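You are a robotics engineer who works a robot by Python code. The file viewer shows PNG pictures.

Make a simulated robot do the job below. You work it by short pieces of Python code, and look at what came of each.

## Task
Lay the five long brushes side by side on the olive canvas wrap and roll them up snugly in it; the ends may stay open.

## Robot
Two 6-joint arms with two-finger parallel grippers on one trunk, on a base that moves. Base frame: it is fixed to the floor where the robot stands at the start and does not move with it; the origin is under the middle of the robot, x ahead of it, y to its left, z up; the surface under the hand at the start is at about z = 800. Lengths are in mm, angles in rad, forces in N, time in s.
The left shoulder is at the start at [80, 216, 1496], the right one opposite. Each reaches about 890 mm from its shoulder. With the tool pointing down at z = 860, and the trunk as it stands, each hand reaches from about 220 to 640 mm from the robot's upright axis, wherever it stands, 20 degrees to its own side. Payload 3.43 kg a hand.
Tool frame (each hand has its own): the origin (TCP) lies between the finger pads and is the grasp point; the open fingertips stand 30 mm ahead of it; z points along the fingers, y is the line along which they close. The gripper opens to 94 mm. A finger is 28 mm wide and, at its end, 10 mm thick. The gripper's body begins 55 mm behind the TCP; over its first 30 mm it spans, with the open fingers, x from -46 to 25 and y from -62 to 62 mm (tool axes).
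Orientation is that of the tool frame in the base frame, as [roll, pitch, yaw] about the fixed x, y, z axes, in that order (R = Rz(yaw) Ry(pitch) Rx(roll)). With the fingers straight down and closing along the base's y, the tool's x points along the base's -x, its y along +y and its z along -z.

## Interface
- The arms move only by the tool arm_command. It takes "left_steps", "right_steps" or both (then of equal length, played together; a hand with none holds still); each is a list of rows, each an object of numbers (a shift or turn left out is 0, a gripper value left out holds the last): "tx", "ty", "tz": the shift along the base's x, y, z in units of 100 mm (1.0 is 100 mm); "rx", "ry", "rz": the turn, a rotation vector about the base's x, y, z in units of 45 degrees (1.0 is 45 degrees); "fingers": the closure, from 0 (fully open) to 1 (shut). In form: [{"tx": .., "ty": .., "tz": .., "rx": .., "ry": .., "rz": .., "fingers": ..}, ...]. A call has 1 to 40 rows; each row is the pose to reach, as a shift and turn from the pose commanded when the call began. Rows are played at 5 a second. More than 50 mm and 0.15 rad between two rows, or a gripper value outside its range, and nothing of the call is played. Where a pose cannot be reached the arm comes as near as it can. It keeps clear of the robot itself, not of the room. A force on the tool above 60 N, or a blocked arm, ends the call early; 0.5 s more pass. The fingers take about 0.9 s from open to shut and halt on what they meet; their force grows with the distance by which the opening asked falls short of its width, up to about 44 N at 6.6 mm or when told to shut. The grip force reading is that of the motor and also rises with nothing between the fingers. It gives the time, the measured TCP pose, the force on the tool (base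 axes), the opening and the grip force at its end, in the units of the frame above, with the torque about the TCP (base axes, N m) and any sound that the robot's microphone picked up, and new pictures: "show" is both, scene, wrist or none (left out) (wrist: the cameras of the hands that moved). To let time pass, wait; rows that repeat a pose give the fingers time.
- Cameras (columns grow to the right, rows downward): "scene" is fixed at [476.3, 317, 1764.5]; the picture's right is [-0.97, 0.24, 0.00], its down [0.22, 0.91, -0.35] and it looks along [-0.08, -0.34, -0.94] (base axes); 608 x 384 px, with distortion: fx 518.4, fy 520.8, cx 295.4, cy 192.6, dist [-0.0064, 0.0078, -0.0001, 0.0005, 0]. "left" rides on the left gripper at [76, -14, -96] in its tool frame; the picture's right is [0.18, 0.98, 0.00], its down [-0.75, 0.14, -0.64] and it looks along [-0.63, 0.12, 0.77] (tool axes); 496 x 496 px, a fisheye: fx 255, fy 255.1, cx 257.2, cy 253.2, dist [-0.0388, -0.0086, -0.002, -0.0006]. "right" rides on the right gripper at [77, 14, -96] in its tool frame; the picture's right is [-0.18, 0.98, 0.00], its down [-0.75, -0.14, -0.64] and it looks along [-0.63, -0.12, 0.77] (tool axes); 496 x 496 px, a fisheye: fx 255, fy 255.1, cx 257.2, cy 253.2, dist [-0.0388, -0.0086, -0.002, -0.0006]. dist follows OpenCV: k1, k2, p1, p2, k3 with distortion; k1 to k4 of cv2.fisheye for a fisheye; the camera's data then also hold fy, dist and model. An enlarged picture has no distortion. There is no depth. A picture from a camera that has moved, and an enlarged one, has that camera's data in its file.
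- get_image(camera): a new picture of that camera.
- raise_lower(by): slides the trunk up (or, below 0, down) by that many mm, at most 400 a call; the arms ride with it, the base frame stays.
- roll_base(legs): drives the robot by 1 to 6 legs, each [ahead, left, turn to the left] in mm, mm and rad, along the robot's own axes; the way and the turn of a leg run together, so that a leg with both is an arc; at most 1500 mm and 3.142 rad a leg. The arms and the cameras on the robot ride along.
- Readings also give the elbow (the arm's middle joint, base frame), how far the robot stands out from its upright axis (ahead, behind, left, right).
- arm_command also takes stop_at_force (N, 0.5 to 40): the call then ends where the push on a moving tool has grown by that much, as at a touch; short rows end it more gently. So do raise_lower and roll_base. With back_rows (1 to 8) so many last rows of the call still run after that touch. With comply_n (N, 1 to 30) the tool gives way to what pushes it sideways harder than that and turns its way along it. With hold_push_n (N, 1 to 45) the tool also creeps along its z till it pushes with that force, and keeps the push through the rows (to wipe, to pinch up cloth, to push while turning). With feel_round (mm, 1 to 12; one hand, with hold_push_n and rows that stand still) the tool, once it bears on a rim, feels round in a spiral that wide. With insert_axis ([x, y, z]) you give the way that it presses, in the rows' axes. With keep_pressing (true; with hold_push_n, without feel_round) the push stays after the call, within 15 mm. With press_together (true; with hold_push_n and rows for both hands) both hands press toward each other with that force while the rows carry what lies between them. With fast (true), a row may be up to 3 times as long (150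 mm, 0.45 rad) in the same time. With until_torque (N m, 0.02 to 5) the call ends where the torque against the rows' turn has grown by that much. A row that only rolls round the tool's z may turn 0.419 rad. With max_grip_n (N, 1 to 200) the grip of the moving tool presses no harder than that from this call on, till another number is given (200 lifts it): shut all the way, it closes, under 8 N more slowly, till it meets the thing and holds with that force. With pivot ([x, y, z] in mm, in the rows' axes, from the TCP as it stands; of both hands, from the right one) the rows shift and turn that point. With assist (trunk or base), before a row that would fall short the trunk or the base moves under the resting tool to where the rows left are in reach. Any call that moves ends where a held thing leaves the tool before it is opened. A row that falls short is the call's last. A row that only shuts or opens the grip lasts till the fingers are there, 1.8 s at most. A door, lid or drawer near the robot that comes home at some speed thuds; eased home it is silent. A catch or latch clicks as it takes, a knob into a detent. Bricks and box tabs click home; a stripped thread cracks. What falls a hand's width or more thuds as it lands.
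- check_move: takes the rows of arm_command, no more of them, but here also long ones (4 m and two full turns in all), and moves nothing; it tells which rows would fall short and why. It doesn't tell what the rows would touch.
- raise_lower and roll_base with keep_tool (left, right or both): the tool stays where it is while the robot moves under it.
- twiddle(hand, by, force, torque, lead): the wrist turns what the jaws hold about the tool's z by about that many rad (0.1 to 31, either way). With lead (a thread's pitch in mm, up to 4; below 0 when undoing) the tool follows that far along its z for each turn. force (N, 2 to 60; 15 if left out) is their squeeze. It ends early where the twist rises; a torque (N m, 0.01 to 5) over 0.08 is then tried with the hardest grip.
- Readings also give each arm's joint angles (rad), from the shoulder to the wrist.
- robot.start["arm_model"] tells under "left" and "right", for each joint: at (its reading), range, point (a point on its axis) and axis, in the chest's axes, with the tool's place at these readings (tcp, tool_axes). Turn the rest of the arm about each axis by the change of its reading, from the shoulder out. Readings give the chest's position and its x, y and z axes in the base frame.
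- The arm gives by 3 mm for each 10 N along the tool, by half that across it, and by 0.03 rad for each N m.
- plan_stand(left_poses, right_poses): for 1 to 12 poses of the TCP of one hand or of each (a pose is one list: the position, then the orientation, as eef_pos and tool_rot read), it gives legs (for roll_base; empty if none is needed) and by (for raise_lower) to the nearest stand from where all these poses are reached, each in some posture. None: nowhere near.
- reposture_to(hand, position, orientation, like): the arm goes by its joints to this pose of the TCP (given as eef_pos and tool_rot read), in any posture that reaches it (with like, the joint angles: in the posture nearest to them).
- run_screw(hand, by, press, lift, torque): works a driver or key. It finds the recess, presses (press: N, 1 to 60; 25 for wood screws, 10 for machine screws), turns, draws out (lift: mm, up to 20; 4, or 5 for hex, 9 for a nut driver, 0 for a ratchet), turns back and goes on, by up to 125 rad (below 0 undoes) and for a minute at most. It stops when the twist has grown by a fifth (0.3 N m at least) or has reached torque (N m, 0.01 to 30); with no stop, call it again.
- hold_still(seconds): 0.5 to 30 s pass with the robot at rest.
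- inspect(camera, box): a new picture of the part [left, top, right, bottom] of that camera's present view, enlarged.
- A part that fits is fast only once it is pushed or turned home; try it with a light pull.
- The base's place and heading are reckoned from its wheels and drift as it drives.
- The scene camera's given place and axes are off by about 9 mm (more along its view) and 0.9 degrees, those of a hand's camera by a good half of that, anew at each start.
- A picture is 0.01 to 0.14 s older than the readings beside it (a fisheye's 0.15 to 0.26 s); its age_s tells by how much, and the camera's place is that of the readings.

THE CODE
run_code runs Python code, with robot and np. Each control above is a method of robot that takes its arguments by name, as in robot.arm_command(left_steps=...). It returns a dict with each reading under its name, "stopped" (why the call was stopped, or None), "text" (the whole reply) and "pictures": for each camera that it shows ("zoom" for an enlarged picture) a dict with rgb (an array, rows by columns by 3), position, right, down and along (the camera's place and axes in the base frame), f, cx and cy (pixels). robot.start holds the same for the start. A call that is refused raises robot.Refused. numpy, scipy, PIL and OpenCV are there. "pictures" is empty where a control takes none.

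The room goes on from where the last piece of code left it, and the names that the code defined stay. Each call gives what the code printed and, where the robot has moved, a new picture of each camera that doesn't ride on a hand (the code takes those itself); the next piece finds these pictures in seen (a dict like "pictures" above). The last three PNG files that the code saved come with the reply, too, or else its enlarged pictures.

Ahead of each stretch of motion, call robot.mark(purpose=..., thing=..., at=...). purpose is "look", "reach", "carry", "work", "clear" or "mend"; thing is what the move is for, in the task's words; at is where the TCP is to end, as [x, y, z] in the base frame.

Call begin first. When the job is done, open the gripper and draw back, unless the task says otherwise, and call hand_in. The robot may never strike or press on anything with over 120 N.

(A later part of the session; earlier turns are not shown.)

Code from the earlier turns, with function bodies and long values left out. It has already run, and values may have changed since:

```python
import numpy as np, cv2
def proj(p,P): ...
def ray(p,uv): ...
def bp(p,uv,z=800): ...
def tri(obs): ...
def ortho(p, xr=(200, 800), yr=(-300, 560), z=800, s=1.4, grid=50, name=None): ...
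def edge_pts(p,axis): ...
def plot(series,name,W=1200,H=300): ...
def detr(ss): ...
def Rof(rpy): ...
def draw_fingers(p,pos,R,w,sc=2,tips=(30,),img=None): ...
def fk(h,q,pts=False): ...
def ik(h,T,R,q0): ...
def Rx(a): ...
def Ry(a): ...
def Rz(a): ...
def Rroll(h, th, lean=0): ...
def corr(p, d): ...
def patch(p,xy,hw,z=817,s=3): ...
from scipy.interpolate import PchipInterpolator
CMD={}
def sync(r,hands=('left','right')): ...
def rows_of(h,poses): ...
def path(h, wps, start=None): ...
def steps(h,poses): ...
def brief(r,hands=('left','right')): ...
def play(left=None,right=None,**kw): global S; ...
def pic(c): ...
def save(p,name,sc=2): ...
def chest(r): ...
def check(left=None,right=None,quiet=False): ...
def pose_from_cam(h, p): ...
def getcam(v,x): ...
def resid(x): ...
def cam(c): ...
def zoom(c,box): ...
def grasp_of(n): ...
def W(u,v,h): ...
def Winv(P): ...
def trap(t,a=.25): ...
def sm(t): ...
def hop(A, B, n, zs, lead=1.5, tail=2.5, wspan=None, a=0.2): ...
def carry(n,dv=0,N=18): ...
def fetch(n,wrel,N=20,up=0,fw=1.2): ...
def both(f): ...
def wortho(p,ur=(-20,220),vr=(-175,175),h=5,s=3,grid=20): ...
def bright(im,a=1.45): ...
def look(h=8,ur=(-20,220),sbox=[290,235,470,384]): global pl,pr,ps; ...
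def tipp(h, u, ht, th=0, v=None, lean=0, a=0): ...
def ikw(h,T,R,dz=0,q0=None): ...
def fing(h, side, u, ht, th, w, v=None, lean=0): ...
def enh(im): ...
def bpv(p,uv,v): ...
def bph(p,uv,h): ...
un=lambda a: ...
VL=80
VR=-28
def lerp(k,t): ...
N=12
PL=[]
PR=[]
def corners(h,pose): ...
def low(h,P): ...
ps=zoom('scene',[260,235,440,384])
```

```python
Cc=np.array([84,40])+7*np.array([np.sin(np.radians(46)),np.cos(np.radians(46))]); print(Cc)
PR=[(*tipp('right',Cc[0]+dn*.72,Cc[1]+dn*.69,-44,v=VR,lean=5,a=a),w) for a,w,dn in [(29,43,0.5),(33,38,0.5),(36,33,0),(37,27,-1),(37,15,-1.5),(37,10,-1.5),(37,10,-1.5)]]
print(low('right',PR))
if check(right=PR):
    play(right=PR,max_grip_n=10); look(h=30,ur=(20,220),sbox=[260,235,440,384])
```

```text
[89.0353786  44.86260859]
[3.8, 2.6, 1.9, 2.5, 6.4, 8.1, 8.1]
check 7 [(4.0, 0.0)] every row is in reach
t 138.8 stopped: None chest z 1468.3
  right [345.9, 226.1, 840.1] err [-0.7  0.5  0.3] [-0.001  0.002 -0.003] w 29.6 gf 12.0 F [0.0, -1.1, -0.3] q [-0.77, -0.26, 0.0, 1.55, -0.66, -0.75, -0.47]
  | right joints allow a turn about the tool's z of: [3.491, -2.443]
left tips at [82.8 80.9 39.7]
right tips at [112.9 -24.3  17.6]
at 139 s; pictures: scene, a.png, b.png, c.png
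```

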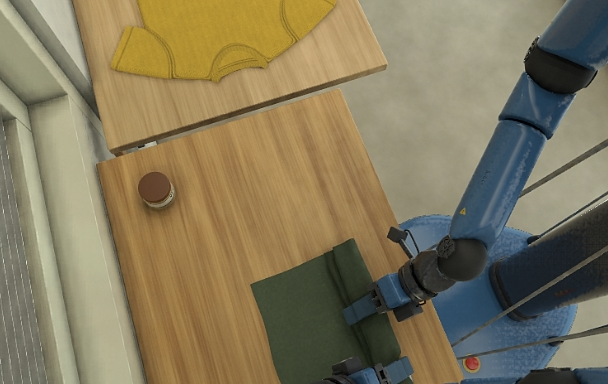

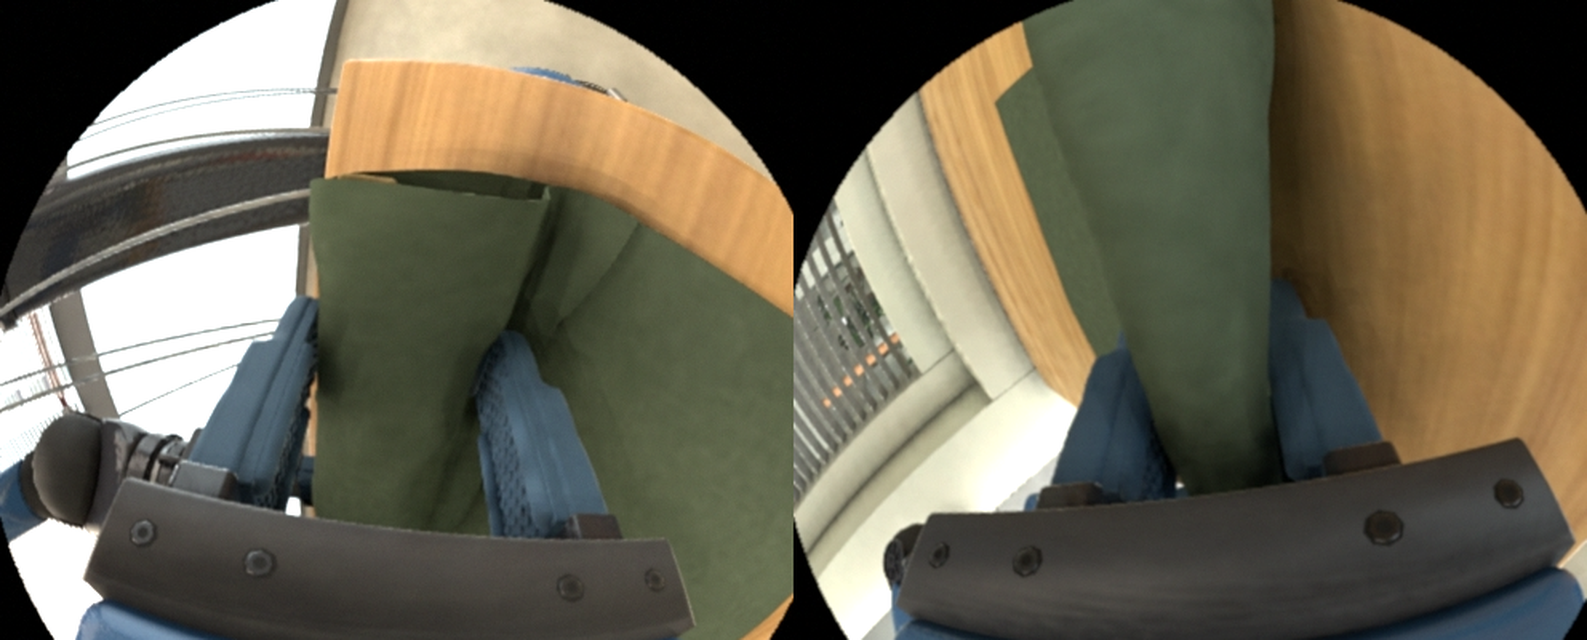

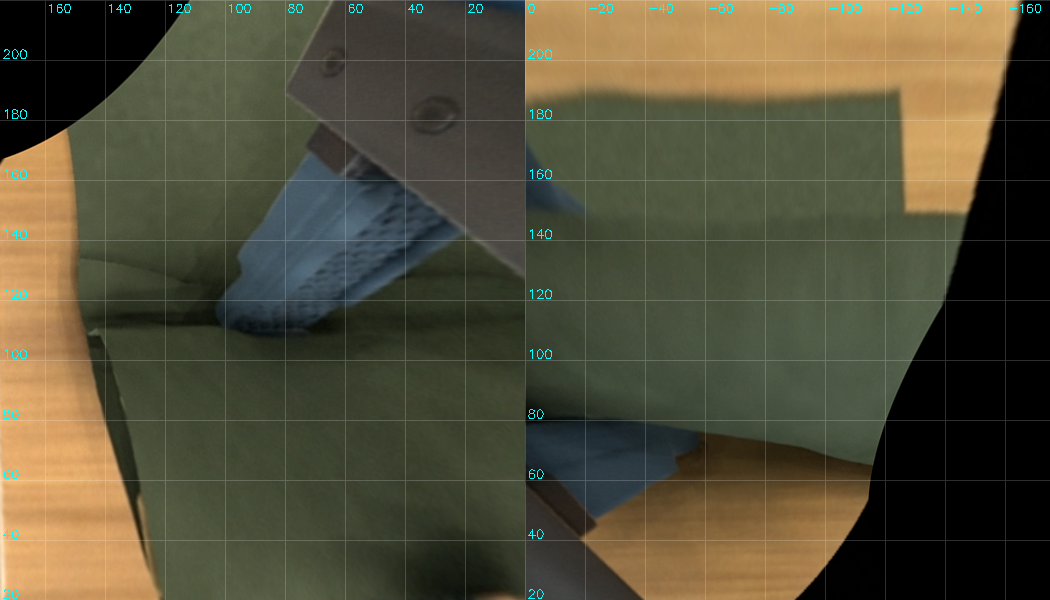

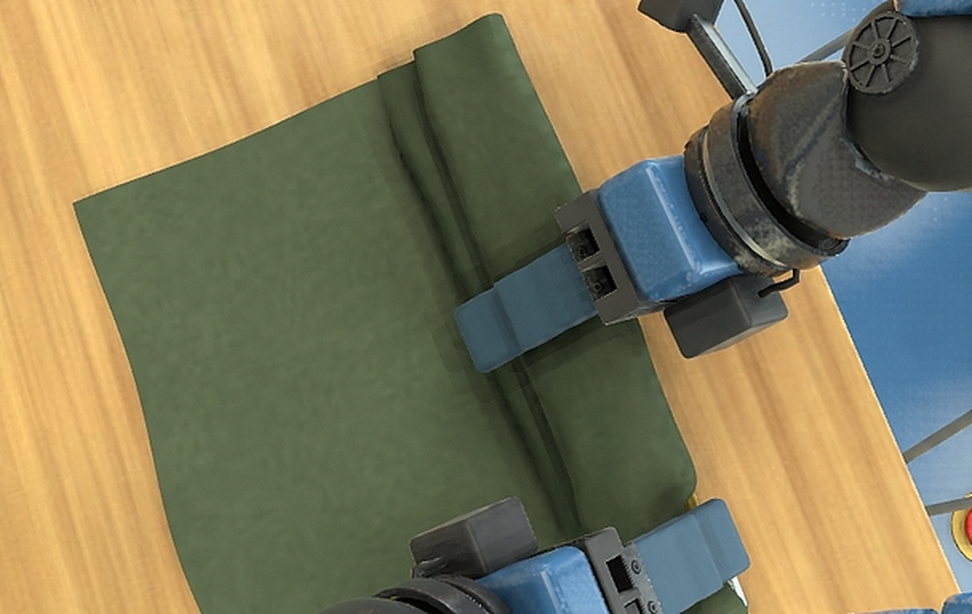

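```python
# right hand: turn about the bundle's middle (30 mm behind the tips), keeping the tips just over the table
def rp(th,u,ht,w=10,v=None,a=30): return (*tipp('right',u,ht,th,v=VR if v is None else v,lean=5,a=a),w)
cR=Winv(CMD['right'][0]); print(cR)
N=9; PR=[CMD['right']]*2; PL=[(*tipp('left',84,41,46,v=VL,lean=4),68),(*tipp('left',84,42,46,v=VL,lean=4),78)]
for i in range(1,N+1):
    t=float(trap(i/N,.25))
    PR.append(rp(-44+44*t,cR[0]-2*t,cR[2]+1.0*np.sin(np.pi*t)-1*t,v=cR[1]+(VR-cR[1])*t))
    u,ht,th,v,ln=lerp([(84,42,46,80,4),(94,58,30,100,16),(94,68,14,128,30),(90,68,0,150,42)],t)
    PL.append((*tipp('left',u,ht,th,v=v,lean=ln),80))
PR=[(np.array(p[0]),p[1],10) for p in PR]
print(low('left',PL),low('right',[(p[0],p[1],30) for p in PR]))
if check(left=PL,right=PR):
    play(left=PL+PL[-1:],right=PR+PR[-1:])
def endview(h,P,name='b.png',r=80):
    p=cam(h); c=proj(p,W(*P)); 
    z=zoom(h,[int(max(c[0]-r,0)),int(max(c[1]-r,0)),int(min(c[0]+r,495)),int(min(c[1]+r,495))]); save(bright(z['rgb'],1.7)[::-1,::-1],name,2); return z
zl=endview('left',(90,135,35)); ps=zoom('scene',[260,235,440,384]); save(bright(ps['rgb']),'c.png',1.6)
save(bright(np.hstack([cam('left')['rgb'][:400],cam('right')['rgb'][:400]])),'a.png',1.6)
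```

```text
[ 92.7994835  -27.3899098   38.81139113]
[10.8, 8.2, 10.1, 17.5, 27.6, 37.2, 46.2, 51.3, 55.2, 57.8, 58.6] [1.2, 1.2, 1.1, 1.0, 1.3, 1.8, 2.7, 3.8, 5.2, 6.3, 6.7]
check 11 [(17.5, 0.168), (0.6, 0.114)] every row is in reach
at 144 s; pictures: scene, b.png, c.png, a.png
```

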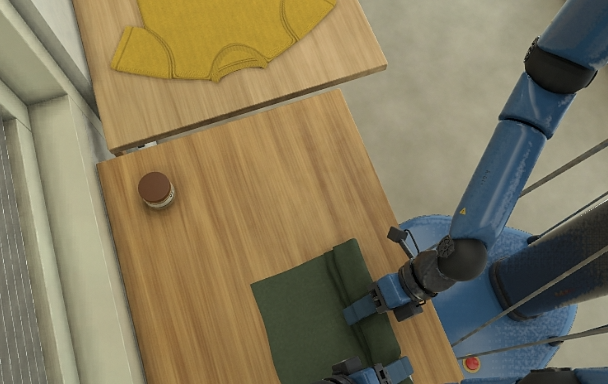

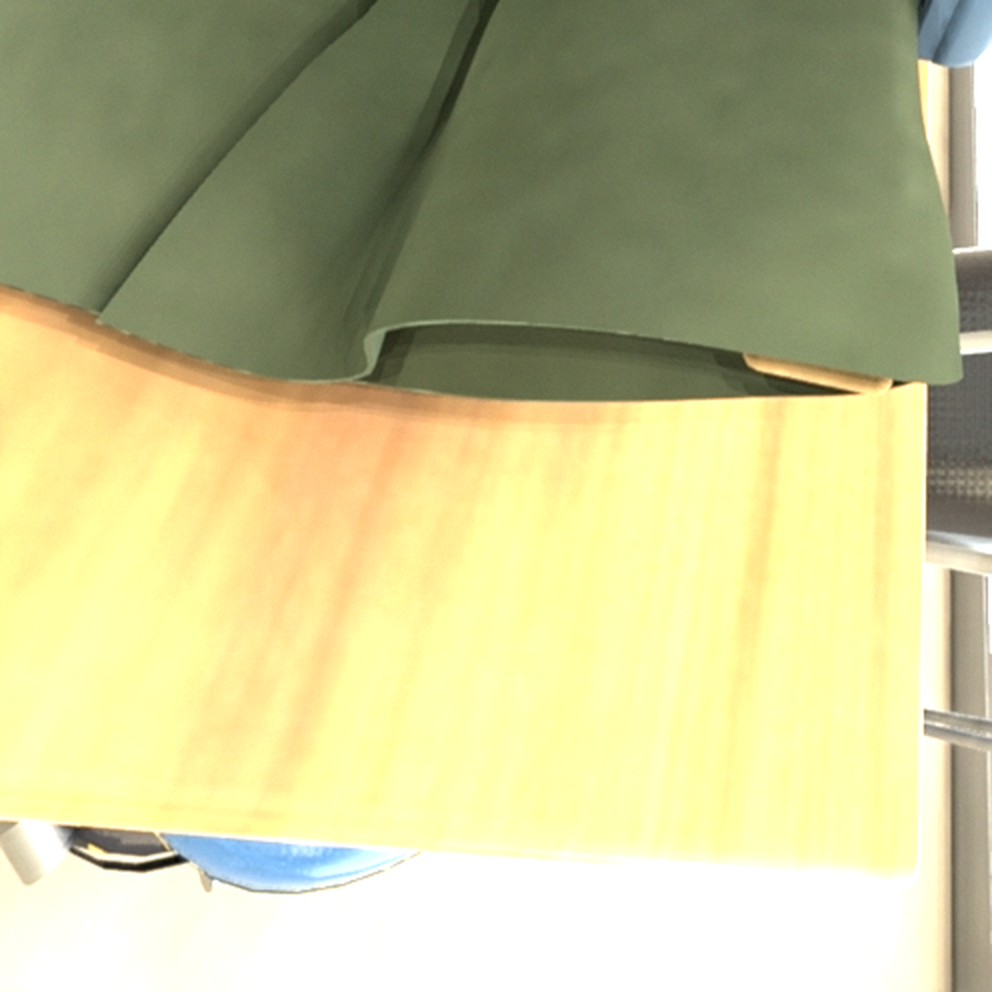

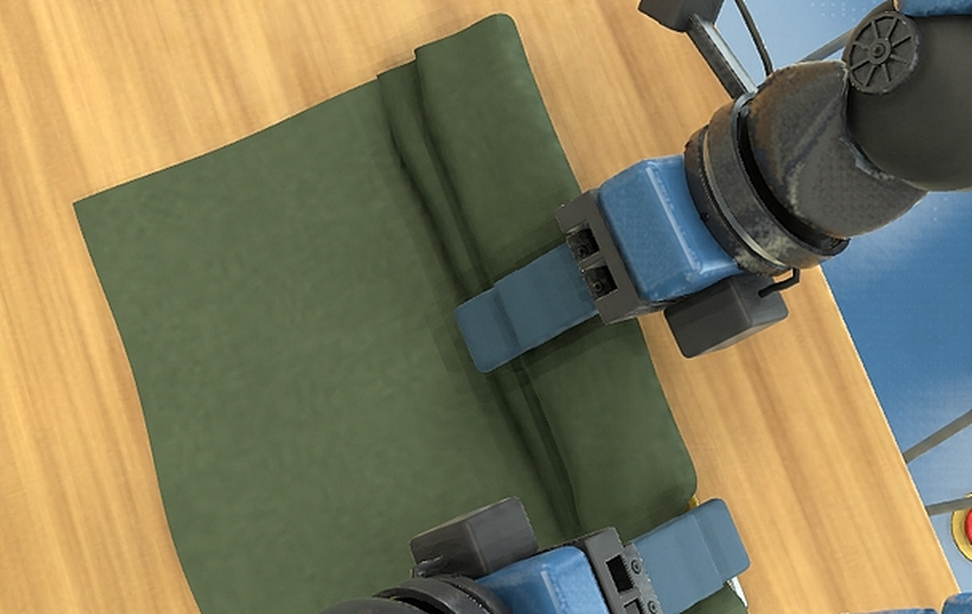

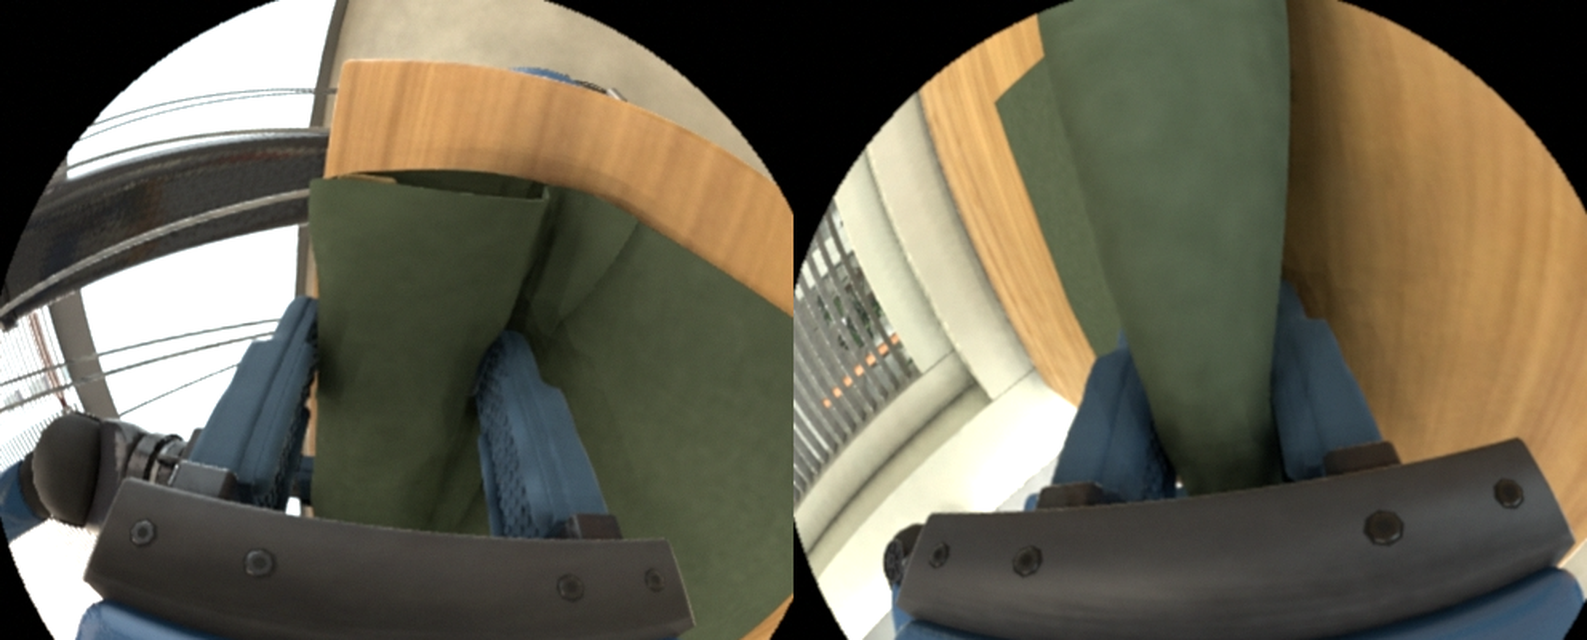

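```python
N=11; PR=[CMD['right']]*2; PL=[(*tipp('left',84,41,46,v=VL,lean=4),68),(*tipp('left',84,42,46,v=VL,lean=4),78)]
for i in range(1,N+1):
    t=float(trap(i/N,.22))
    PR.append(rp(-44+44*t,cR[0]-2*t,cR[2]+2.0*np.sin(np.pi*t)-1.5*t,v=cR[1]+(VR-cR[1])*t))
    u,ht,th,v,ln=lerp([(84,42,46,80,4),(94,57,30,100,17),(94,64,14,128,30),(90,60,0,152,43)],t)
    PL.append((*tipp('left',u,ht,th,v=v,lean=ln),80))
PR=[(np.array(p[0]),p[1],10) for p in PR]
if check(left=PL,right=PR):
    robot.mark(purpose='work',thing='brushes in the olive canvas wrap',at=PR[-1][0].round().tolist())
    play(left=PL+PL[-1:],right=PR+PR[-1:])
    zl=endview('left',(90,135,35)); ps=zoom('scene',[260,235,440,384]); save(bright(ps['rgb']),'c.png',1.6)
    save(bright(np.hstack([cam('left')['rgb'][:400],cam('right')['rgb'][:400]])),'a.png',1.6)
```

```text
check 13 [(13.2, 0.127), (0.8, 0.09)] every row is in reach
t 151.2 stopped: None chest z 1468.3
  left [326.4, 425.7, 882.4] err [-2.4  1.  -0.5] [-0.003  0.005  0.008] w 80.0 gf 0.0 F [1.1, -0.4, -0.5] q [0.29, -0.07, 0.0, 1.53, 0.72, -1.68, -1.85]
  right [346.3, 225.6, 842.8] err [1.7 0.7 4.5] [ 0.004 -0.012 -0.005] w 27.5 gf 11.5 F [1.9, 1.6, 6.7] q [-0.49, 0.0, 0.0, 1.5, 0.07, -1.45, -1.09]
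  | left joints allow a turn about the tool's z of: [1.047, -4.712]
  | right joints allow a turn about the tool's z of: [4.014, -1.92]
at 153 s; pictures: scene, b.png, c.png, a.png
```

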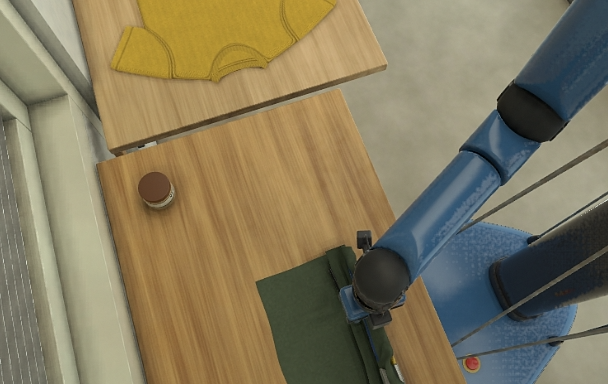

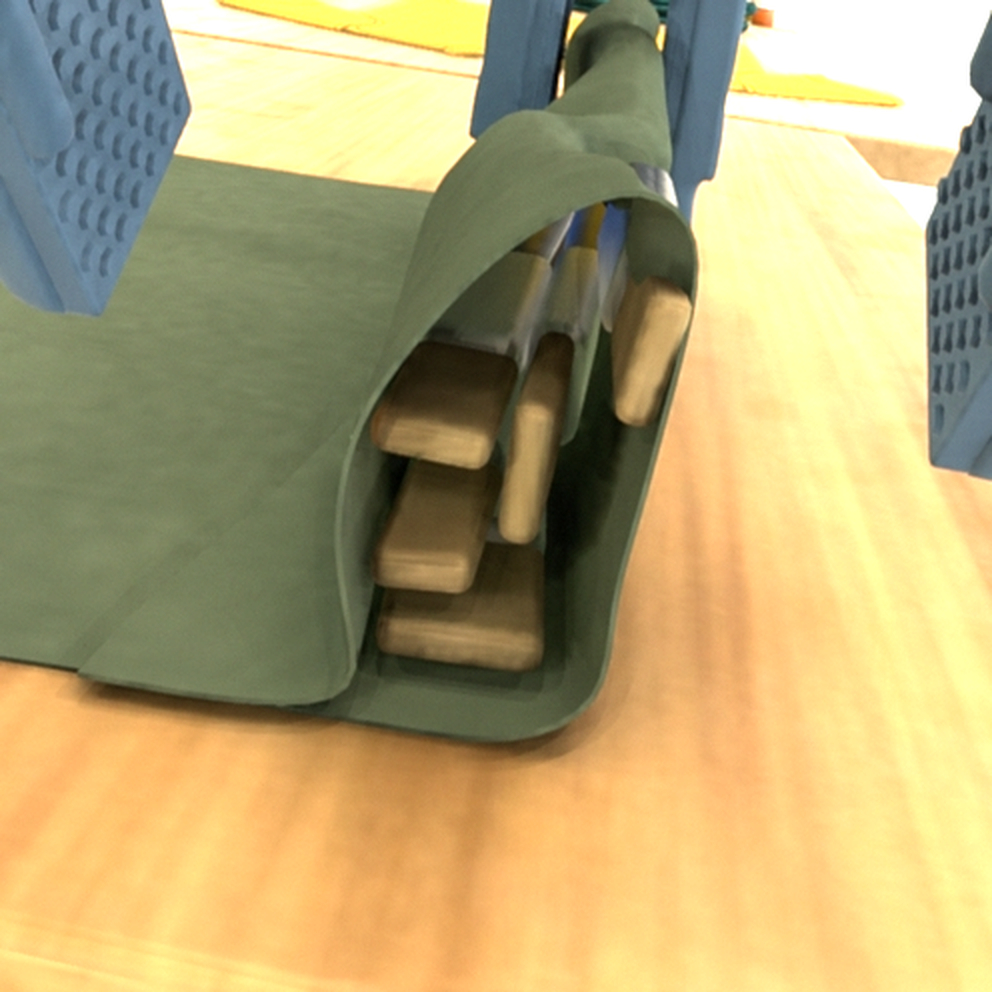

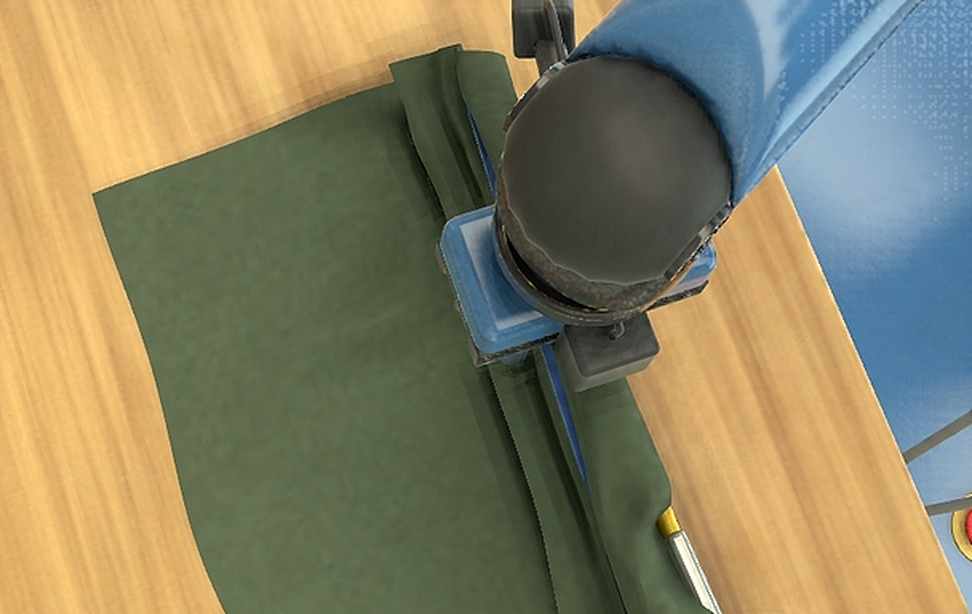

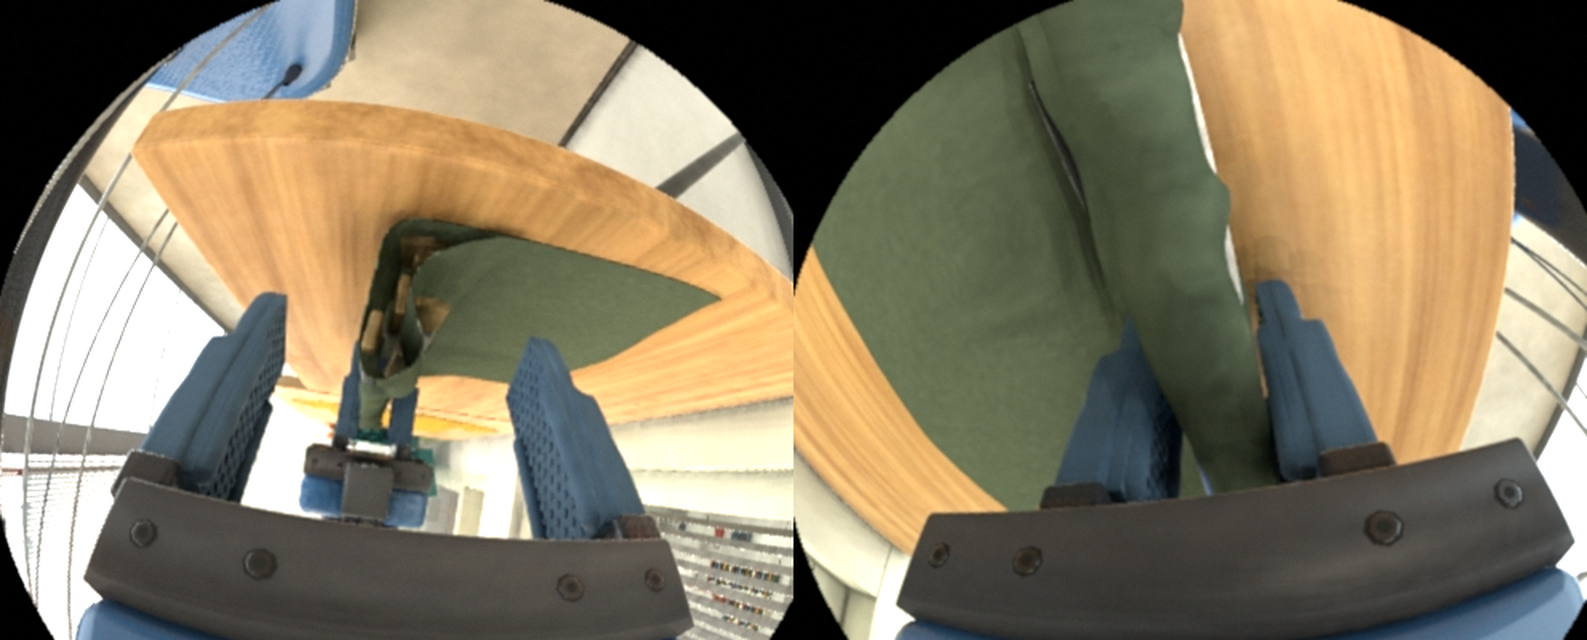

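```python
S=robot.hold_still(seconds=0.5); brief(S)
zl=endview('left',(90,135,35)); ps=zoom('scene',[310,235,420,384]); save(bright(ps['rgb']),'c.png',2)
save(bright(zoom('right',[120,40,360,320])['rgb'],1.6),'a.png',2)
```

```text
t 157.1 stopped: None chest z 1467.8
  left [326.3, 425.5, 882.8] err [-2.5  0.8 -0.1] [0.    0.006 0.007] w 80.0 gf 0.1 F [-0.3, 0.7, 0.5] q [0.29, -0.07, 0.0, 1.53, 0.72, -1.68, -1.85]
  right [342.9, 224.3, 840.9] err [-1.7 -0.6  2.6] [ 0.001 -0.003 -0.007] w 28.7 gf 9.7 F [-1.8, -0.8, 5.5] q [-0.48, 0.0, 0.0, 1.49, 0.08, -1.46, -1.09]
at 159 s; pictures: scene, b.png, c.png, a.png
```

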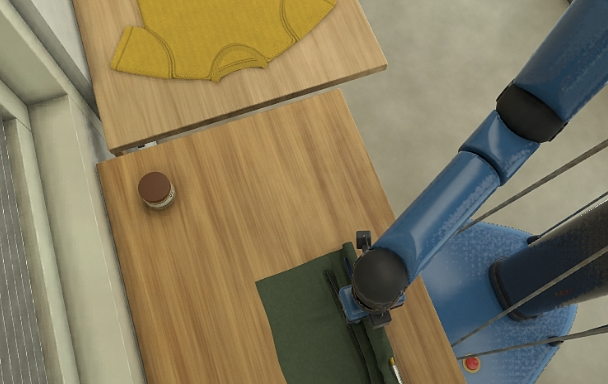

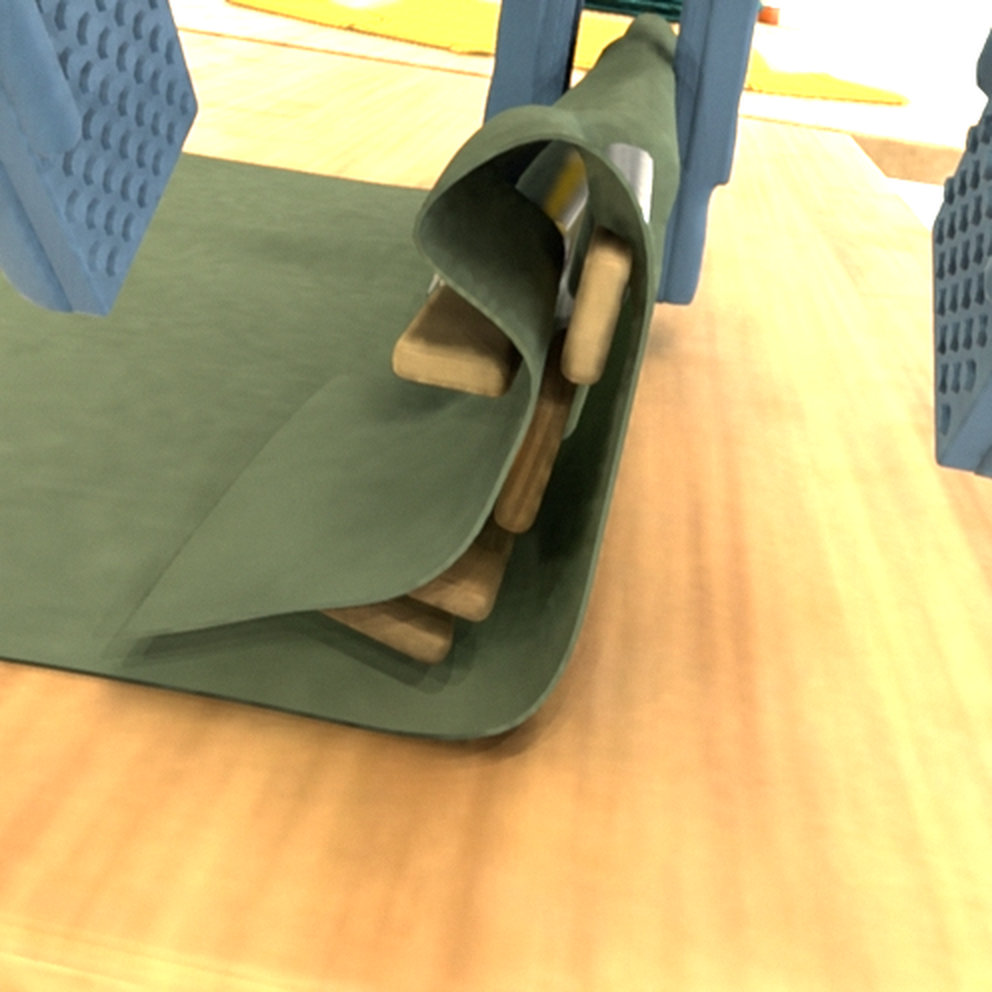

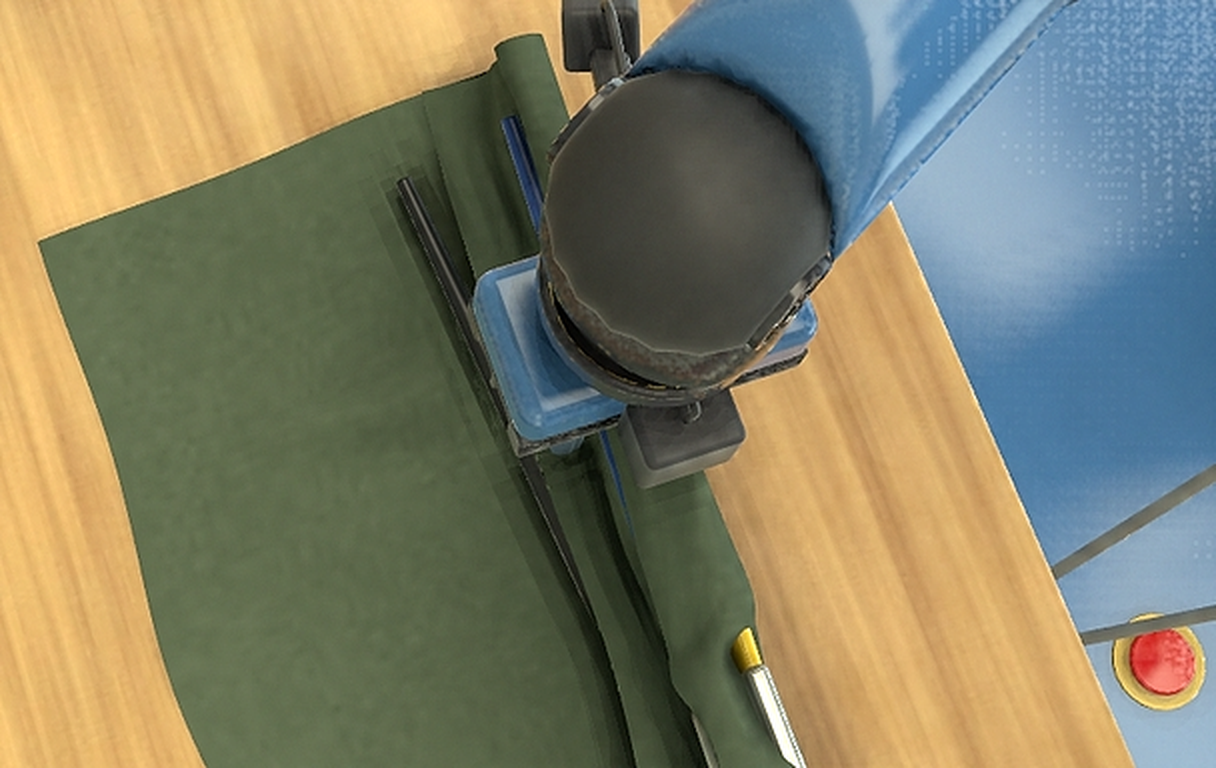

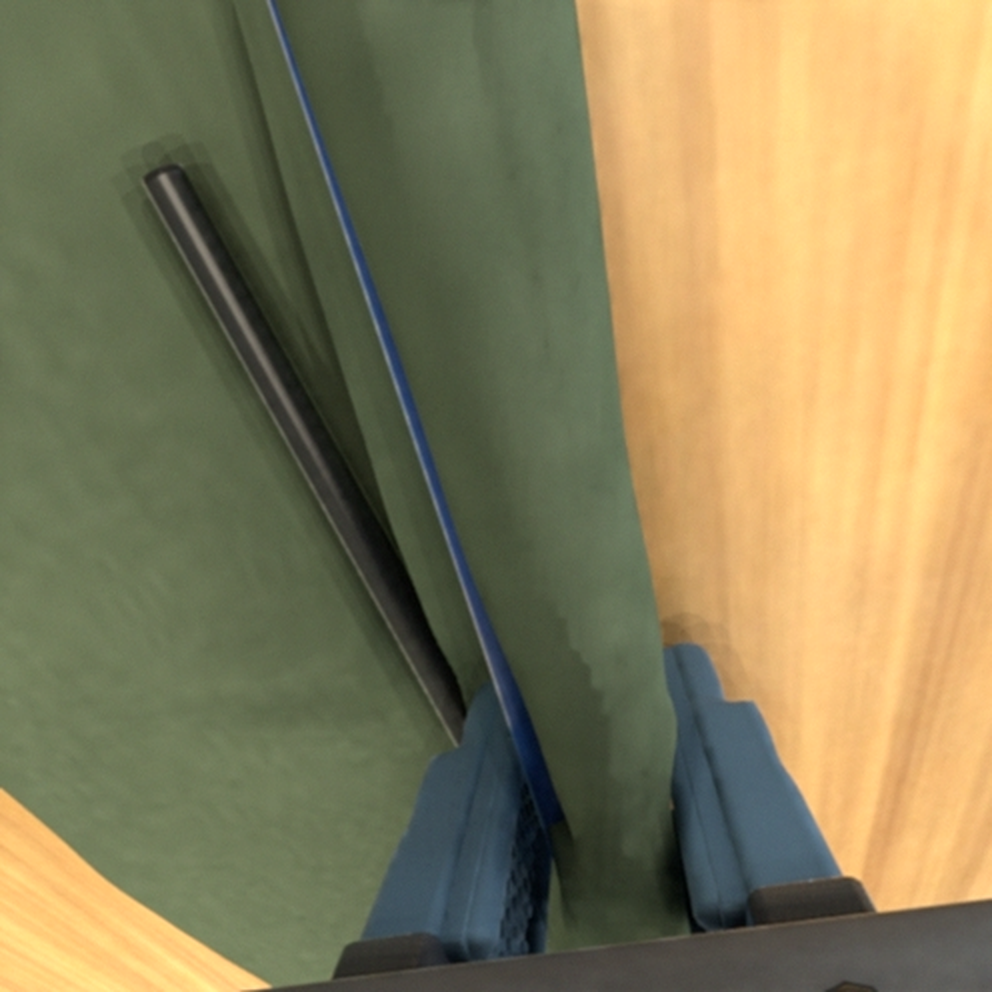

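```python
PR=[rp(-6,90,43,10),rp(-14,88,45,10),rp(-22,86,46,10),rp(-30,84,46,34),rp(-35,80,48,44),rp(-36,70,58,50),rp(-33,58,72,54),rp(-27,54,88,56),rp(-20,56,100,56),rp(-14,62,106,56),rp(-12,66,108,56),rp(-12,66,108,56)]
print(low('right',[(p[0],p[1],max(p[2],29)) for p in PR]))
if check(right=PR):
    robot.mark(purpose='mend',thing='brushes in the olive canvas wrap',at=PR[-1][0].round().tolist())
    play(right=PR)
    zl=endview('left',(90,135,15)); ps=zoom('scene',[300,235,440,384]); save(bright(ps['rgb']),'c.png',2)
    pr=cam('right'); save(wortho(pr,(0,200),(-175,175),h=10),'a.png',1)
```

```text
[9.8, 9.6, 9.1, 7.1, 5.9, 14.0, 27.4, 44.4, 58.8, 67.4, 70.3, 70.3]
check 12 [(18.4, 0.14)] every row is in reach
t 163.3 stopped: None chest z 1467.8
  right [319.5, 224.6, 909.1] err [-0.4  1.6  0.1] [-0.     0.001 -0.   ] w 57.3 gf 0.0 F [0.9, -0.2, 0.6] q [-0.59, -0.17, 0.0, 1.87, -0.04, -1.48, -0.99]
  | right joints allow a turn about the tool's z of: [3.84, -1.92]
at 163 s; pictures: scene, b.png, c.png, a.png
```

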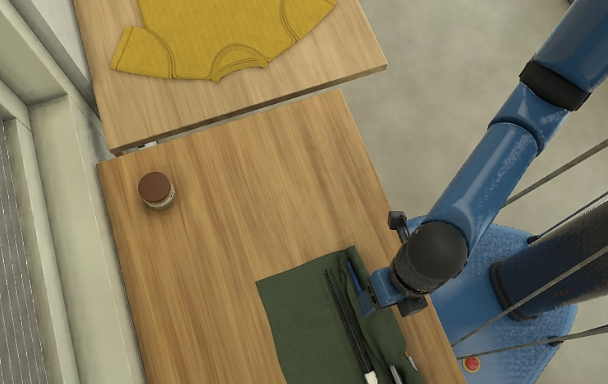

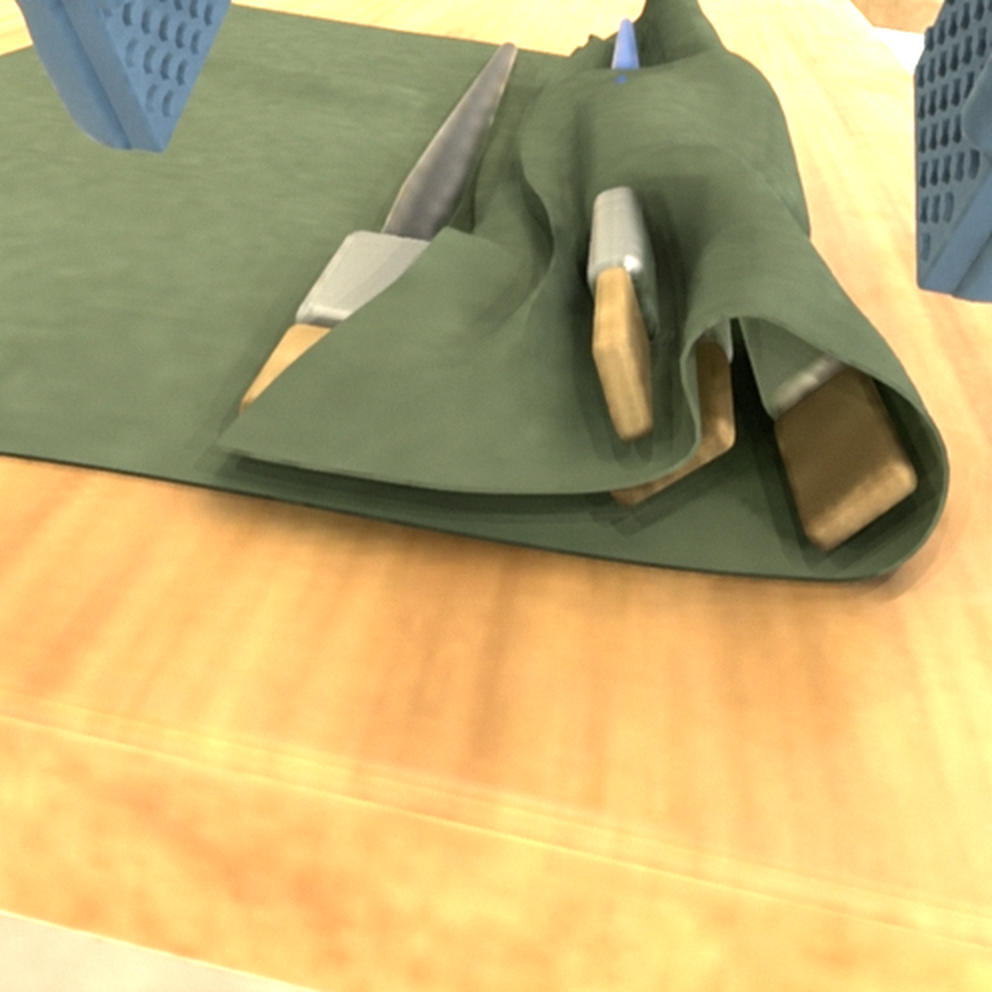

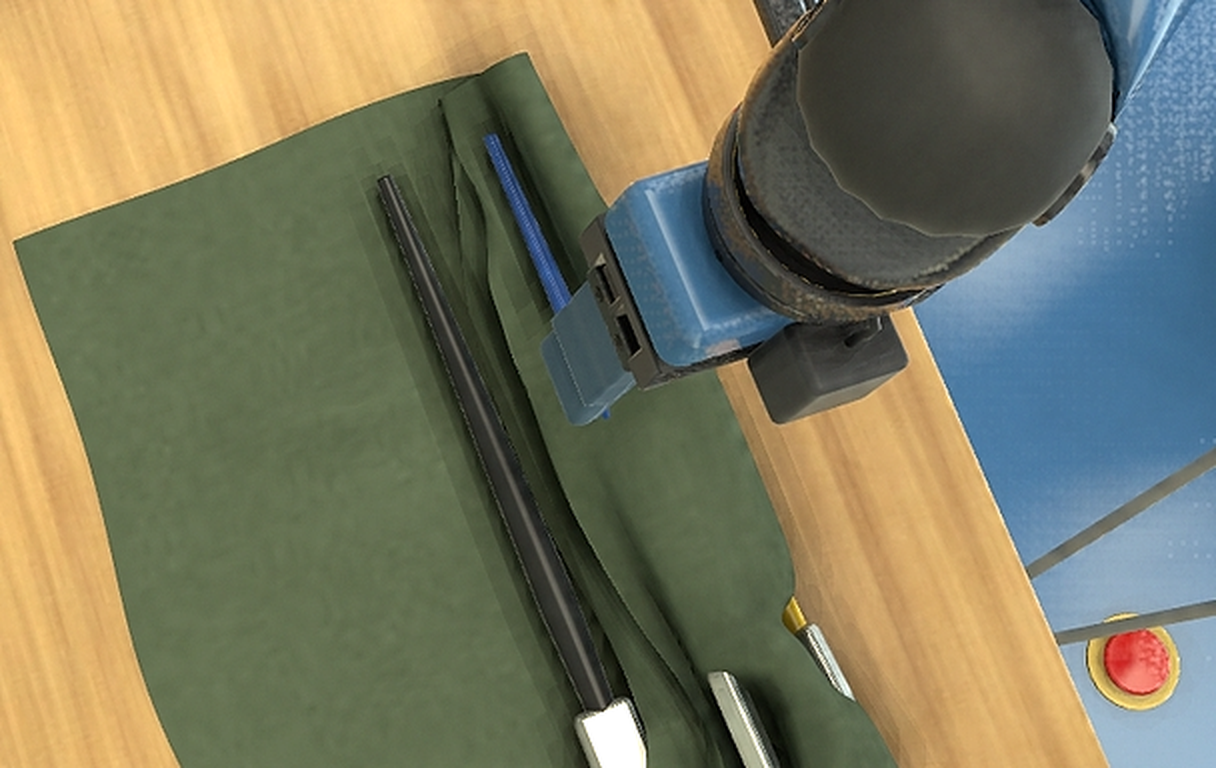

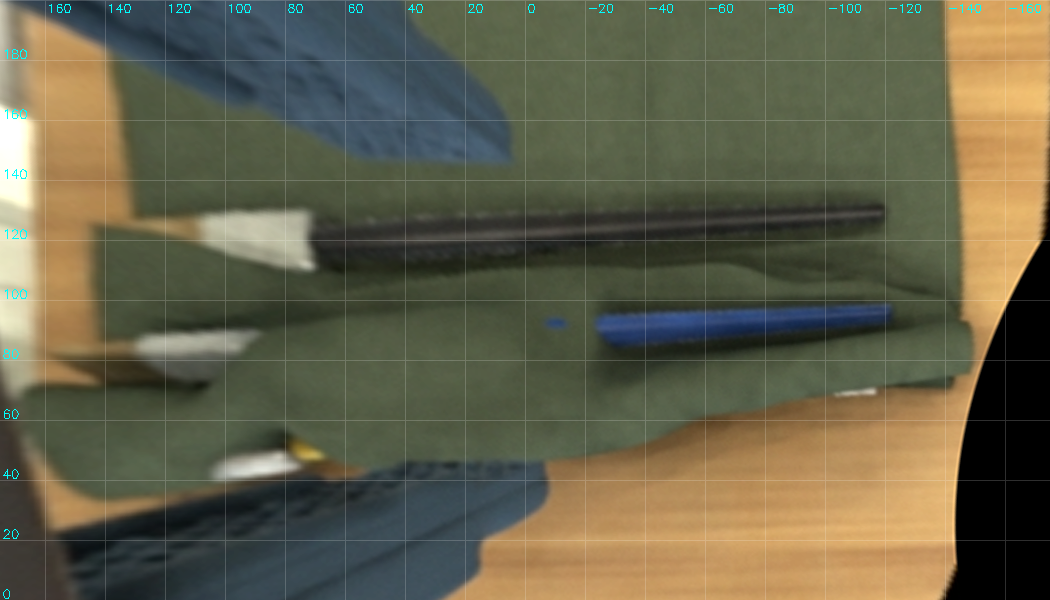

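```python
ps=zoom('scene',[240,235,440,384])
save(wortho(ps,(10,290),(-175,130),h=5,s=3.4,grid=20),'a.png',1)
pr=cam('right'); c=proj(pr,W(95,-70,10)); print(c)
save(bright(zoom('right',[int(c[0]-90),int(c[1]-90),int(c[0]+90),int(c[1]+90)])['rgb'],1.7),'b.png',2)
c=proj(pr,W(95,60,10)); print(c)
save(bright(zoom('right',[int(c[0]-65),int(c[1]-65),int(c[0]+65),int(c[1]+65)])['rgb'],1.7),'c.png',2)
```

```text
[236.68688868 101.62354395]
[268.72477594 237.34405365]
at 163 s; pictures: a.png, b.png, c.png
```

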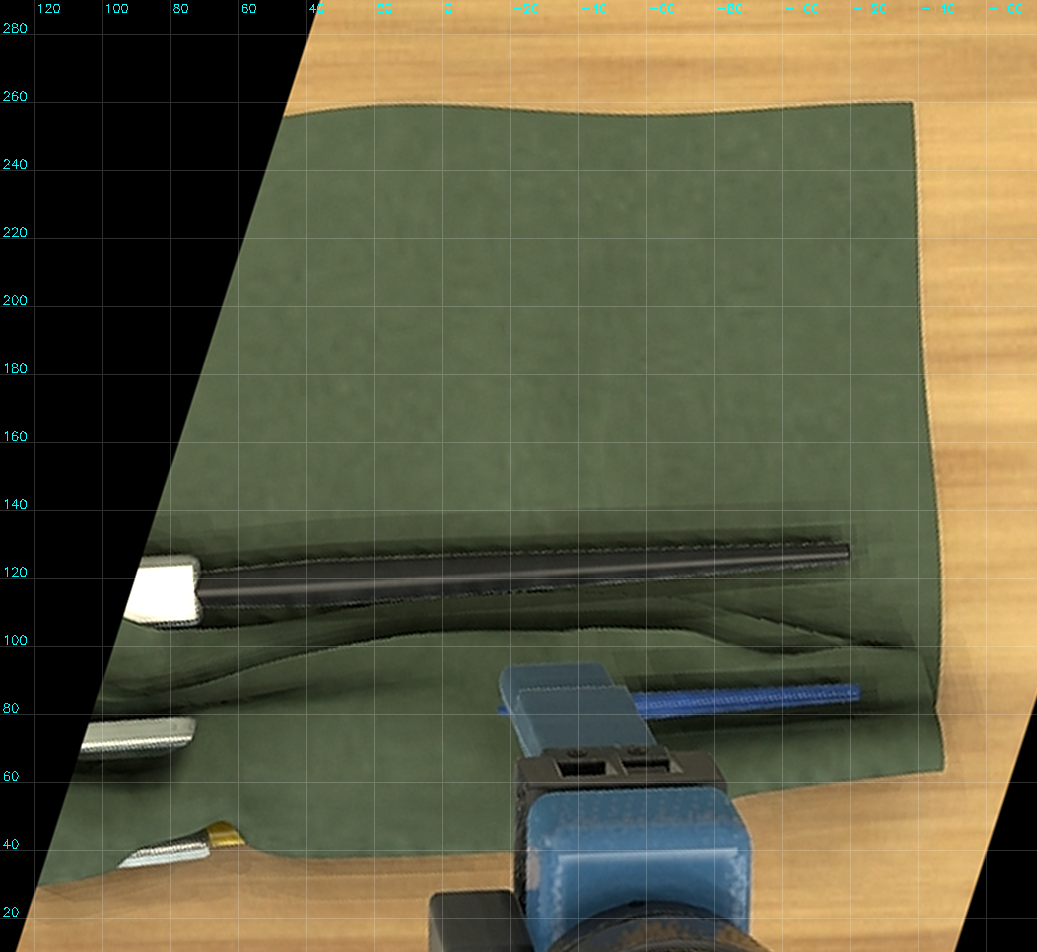

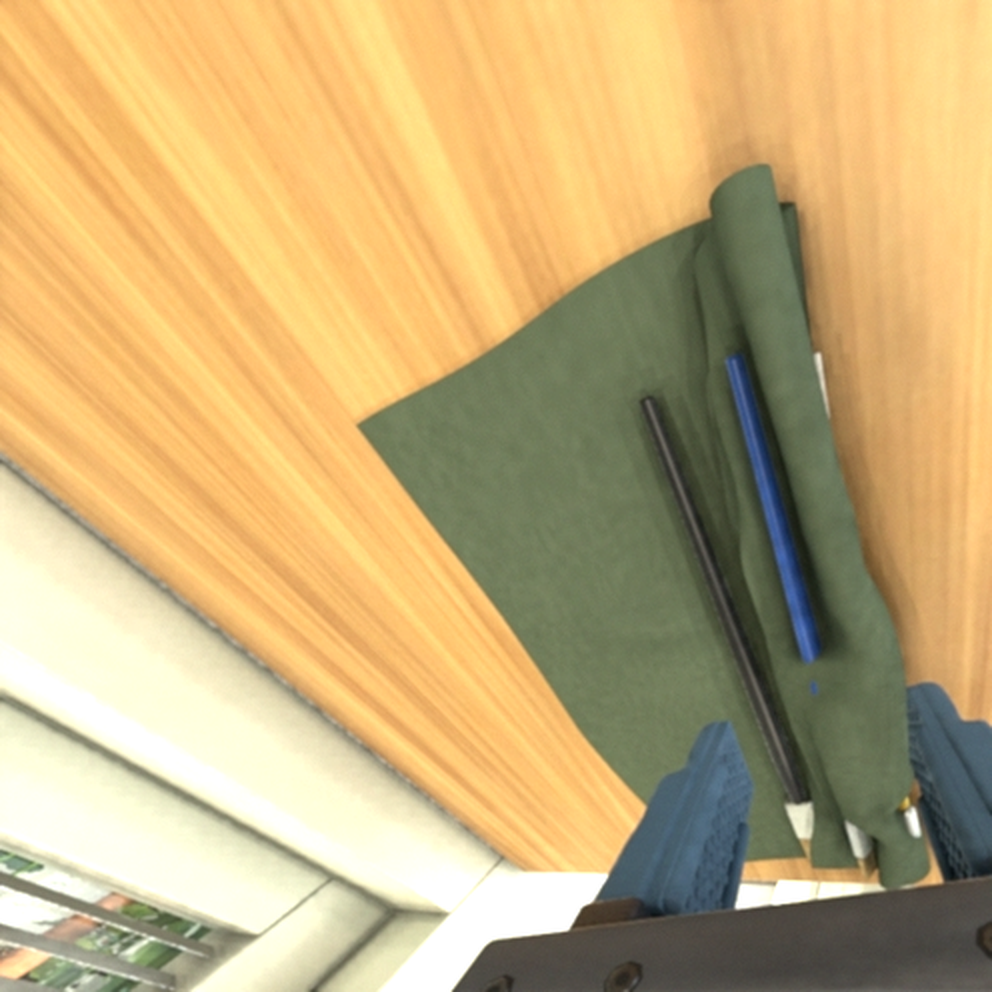

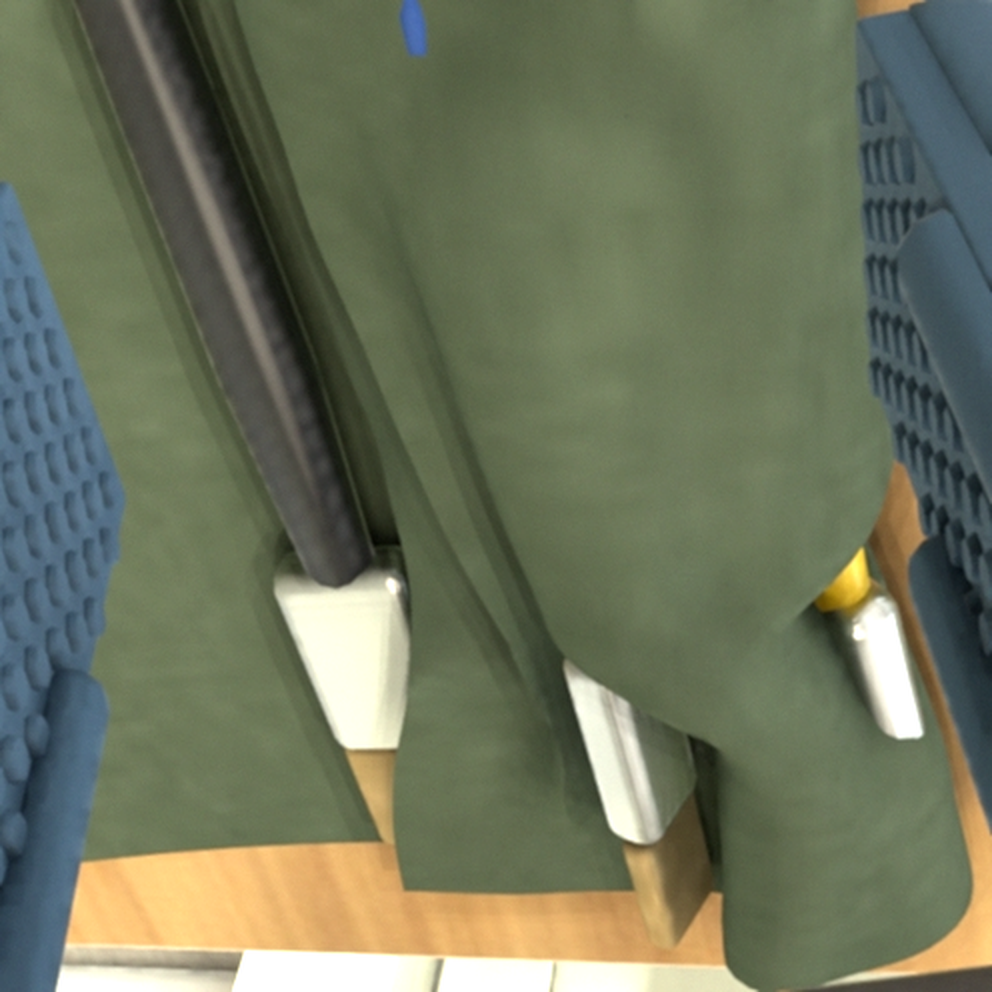

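```python
zr=zoom('right',[int(c[0]-65),int(c[1]-65),int(c[0]+65),int(c[1]+65)])
hf=lambda a:(a[0]/2-.25,a[1]/2-.25)
for n,a,b in [('ferrule top at bristles',(614,268),(637,838)),('bristle tip top',(612,345),(665,943)),('ferrule top at neck',(615,189),(578,668)),('flap corner',(222,443),(404,889)),('black ferrule neck front',(355,232),(280,572))]:
    X,res=tri([(zl,un(a)),(zr,hf(b))]); print(n,Winv(X).round(1),np.round(res,1))
# blue handle tip from right camera and scene
zr2=zoom('right',[146,11,326,191])
X,res=tri([(zr2,hf((735,358))),(ps,proj(ps,W(86.5,-122,5)))]); print('blue tip',Winv(X).round(1),np.round(res,1))
X,res=tri([(zr2,hf((648,401))),(ps,proj(ps,W(128,-119,5)))]); print('black tip',Winv(X).round(1),np.round(res,1))
```

```text
ferrule top at bristles [ 78.7 109.6  25.4] [0.7 0.7]
bristle tip top [ 77.1 135.7  25.4] [0.8 0.8]
ferrule top at neck [81.9 73.2 25.9] [1.2 1.2]
flap corner [124.4 147.5   8. ] [1.2 1.2]
black ferrule neck front [128.5  72.4   8. ] [0.2 0.2]
blue tip [  89.8 -118.6   26.4] [0.5 0.5]
black tip [ 128.5 -118.5    9.7] [0.3 0.3]
at 163 s; pictures: 242_zoom.png, 243_zoom.png
```

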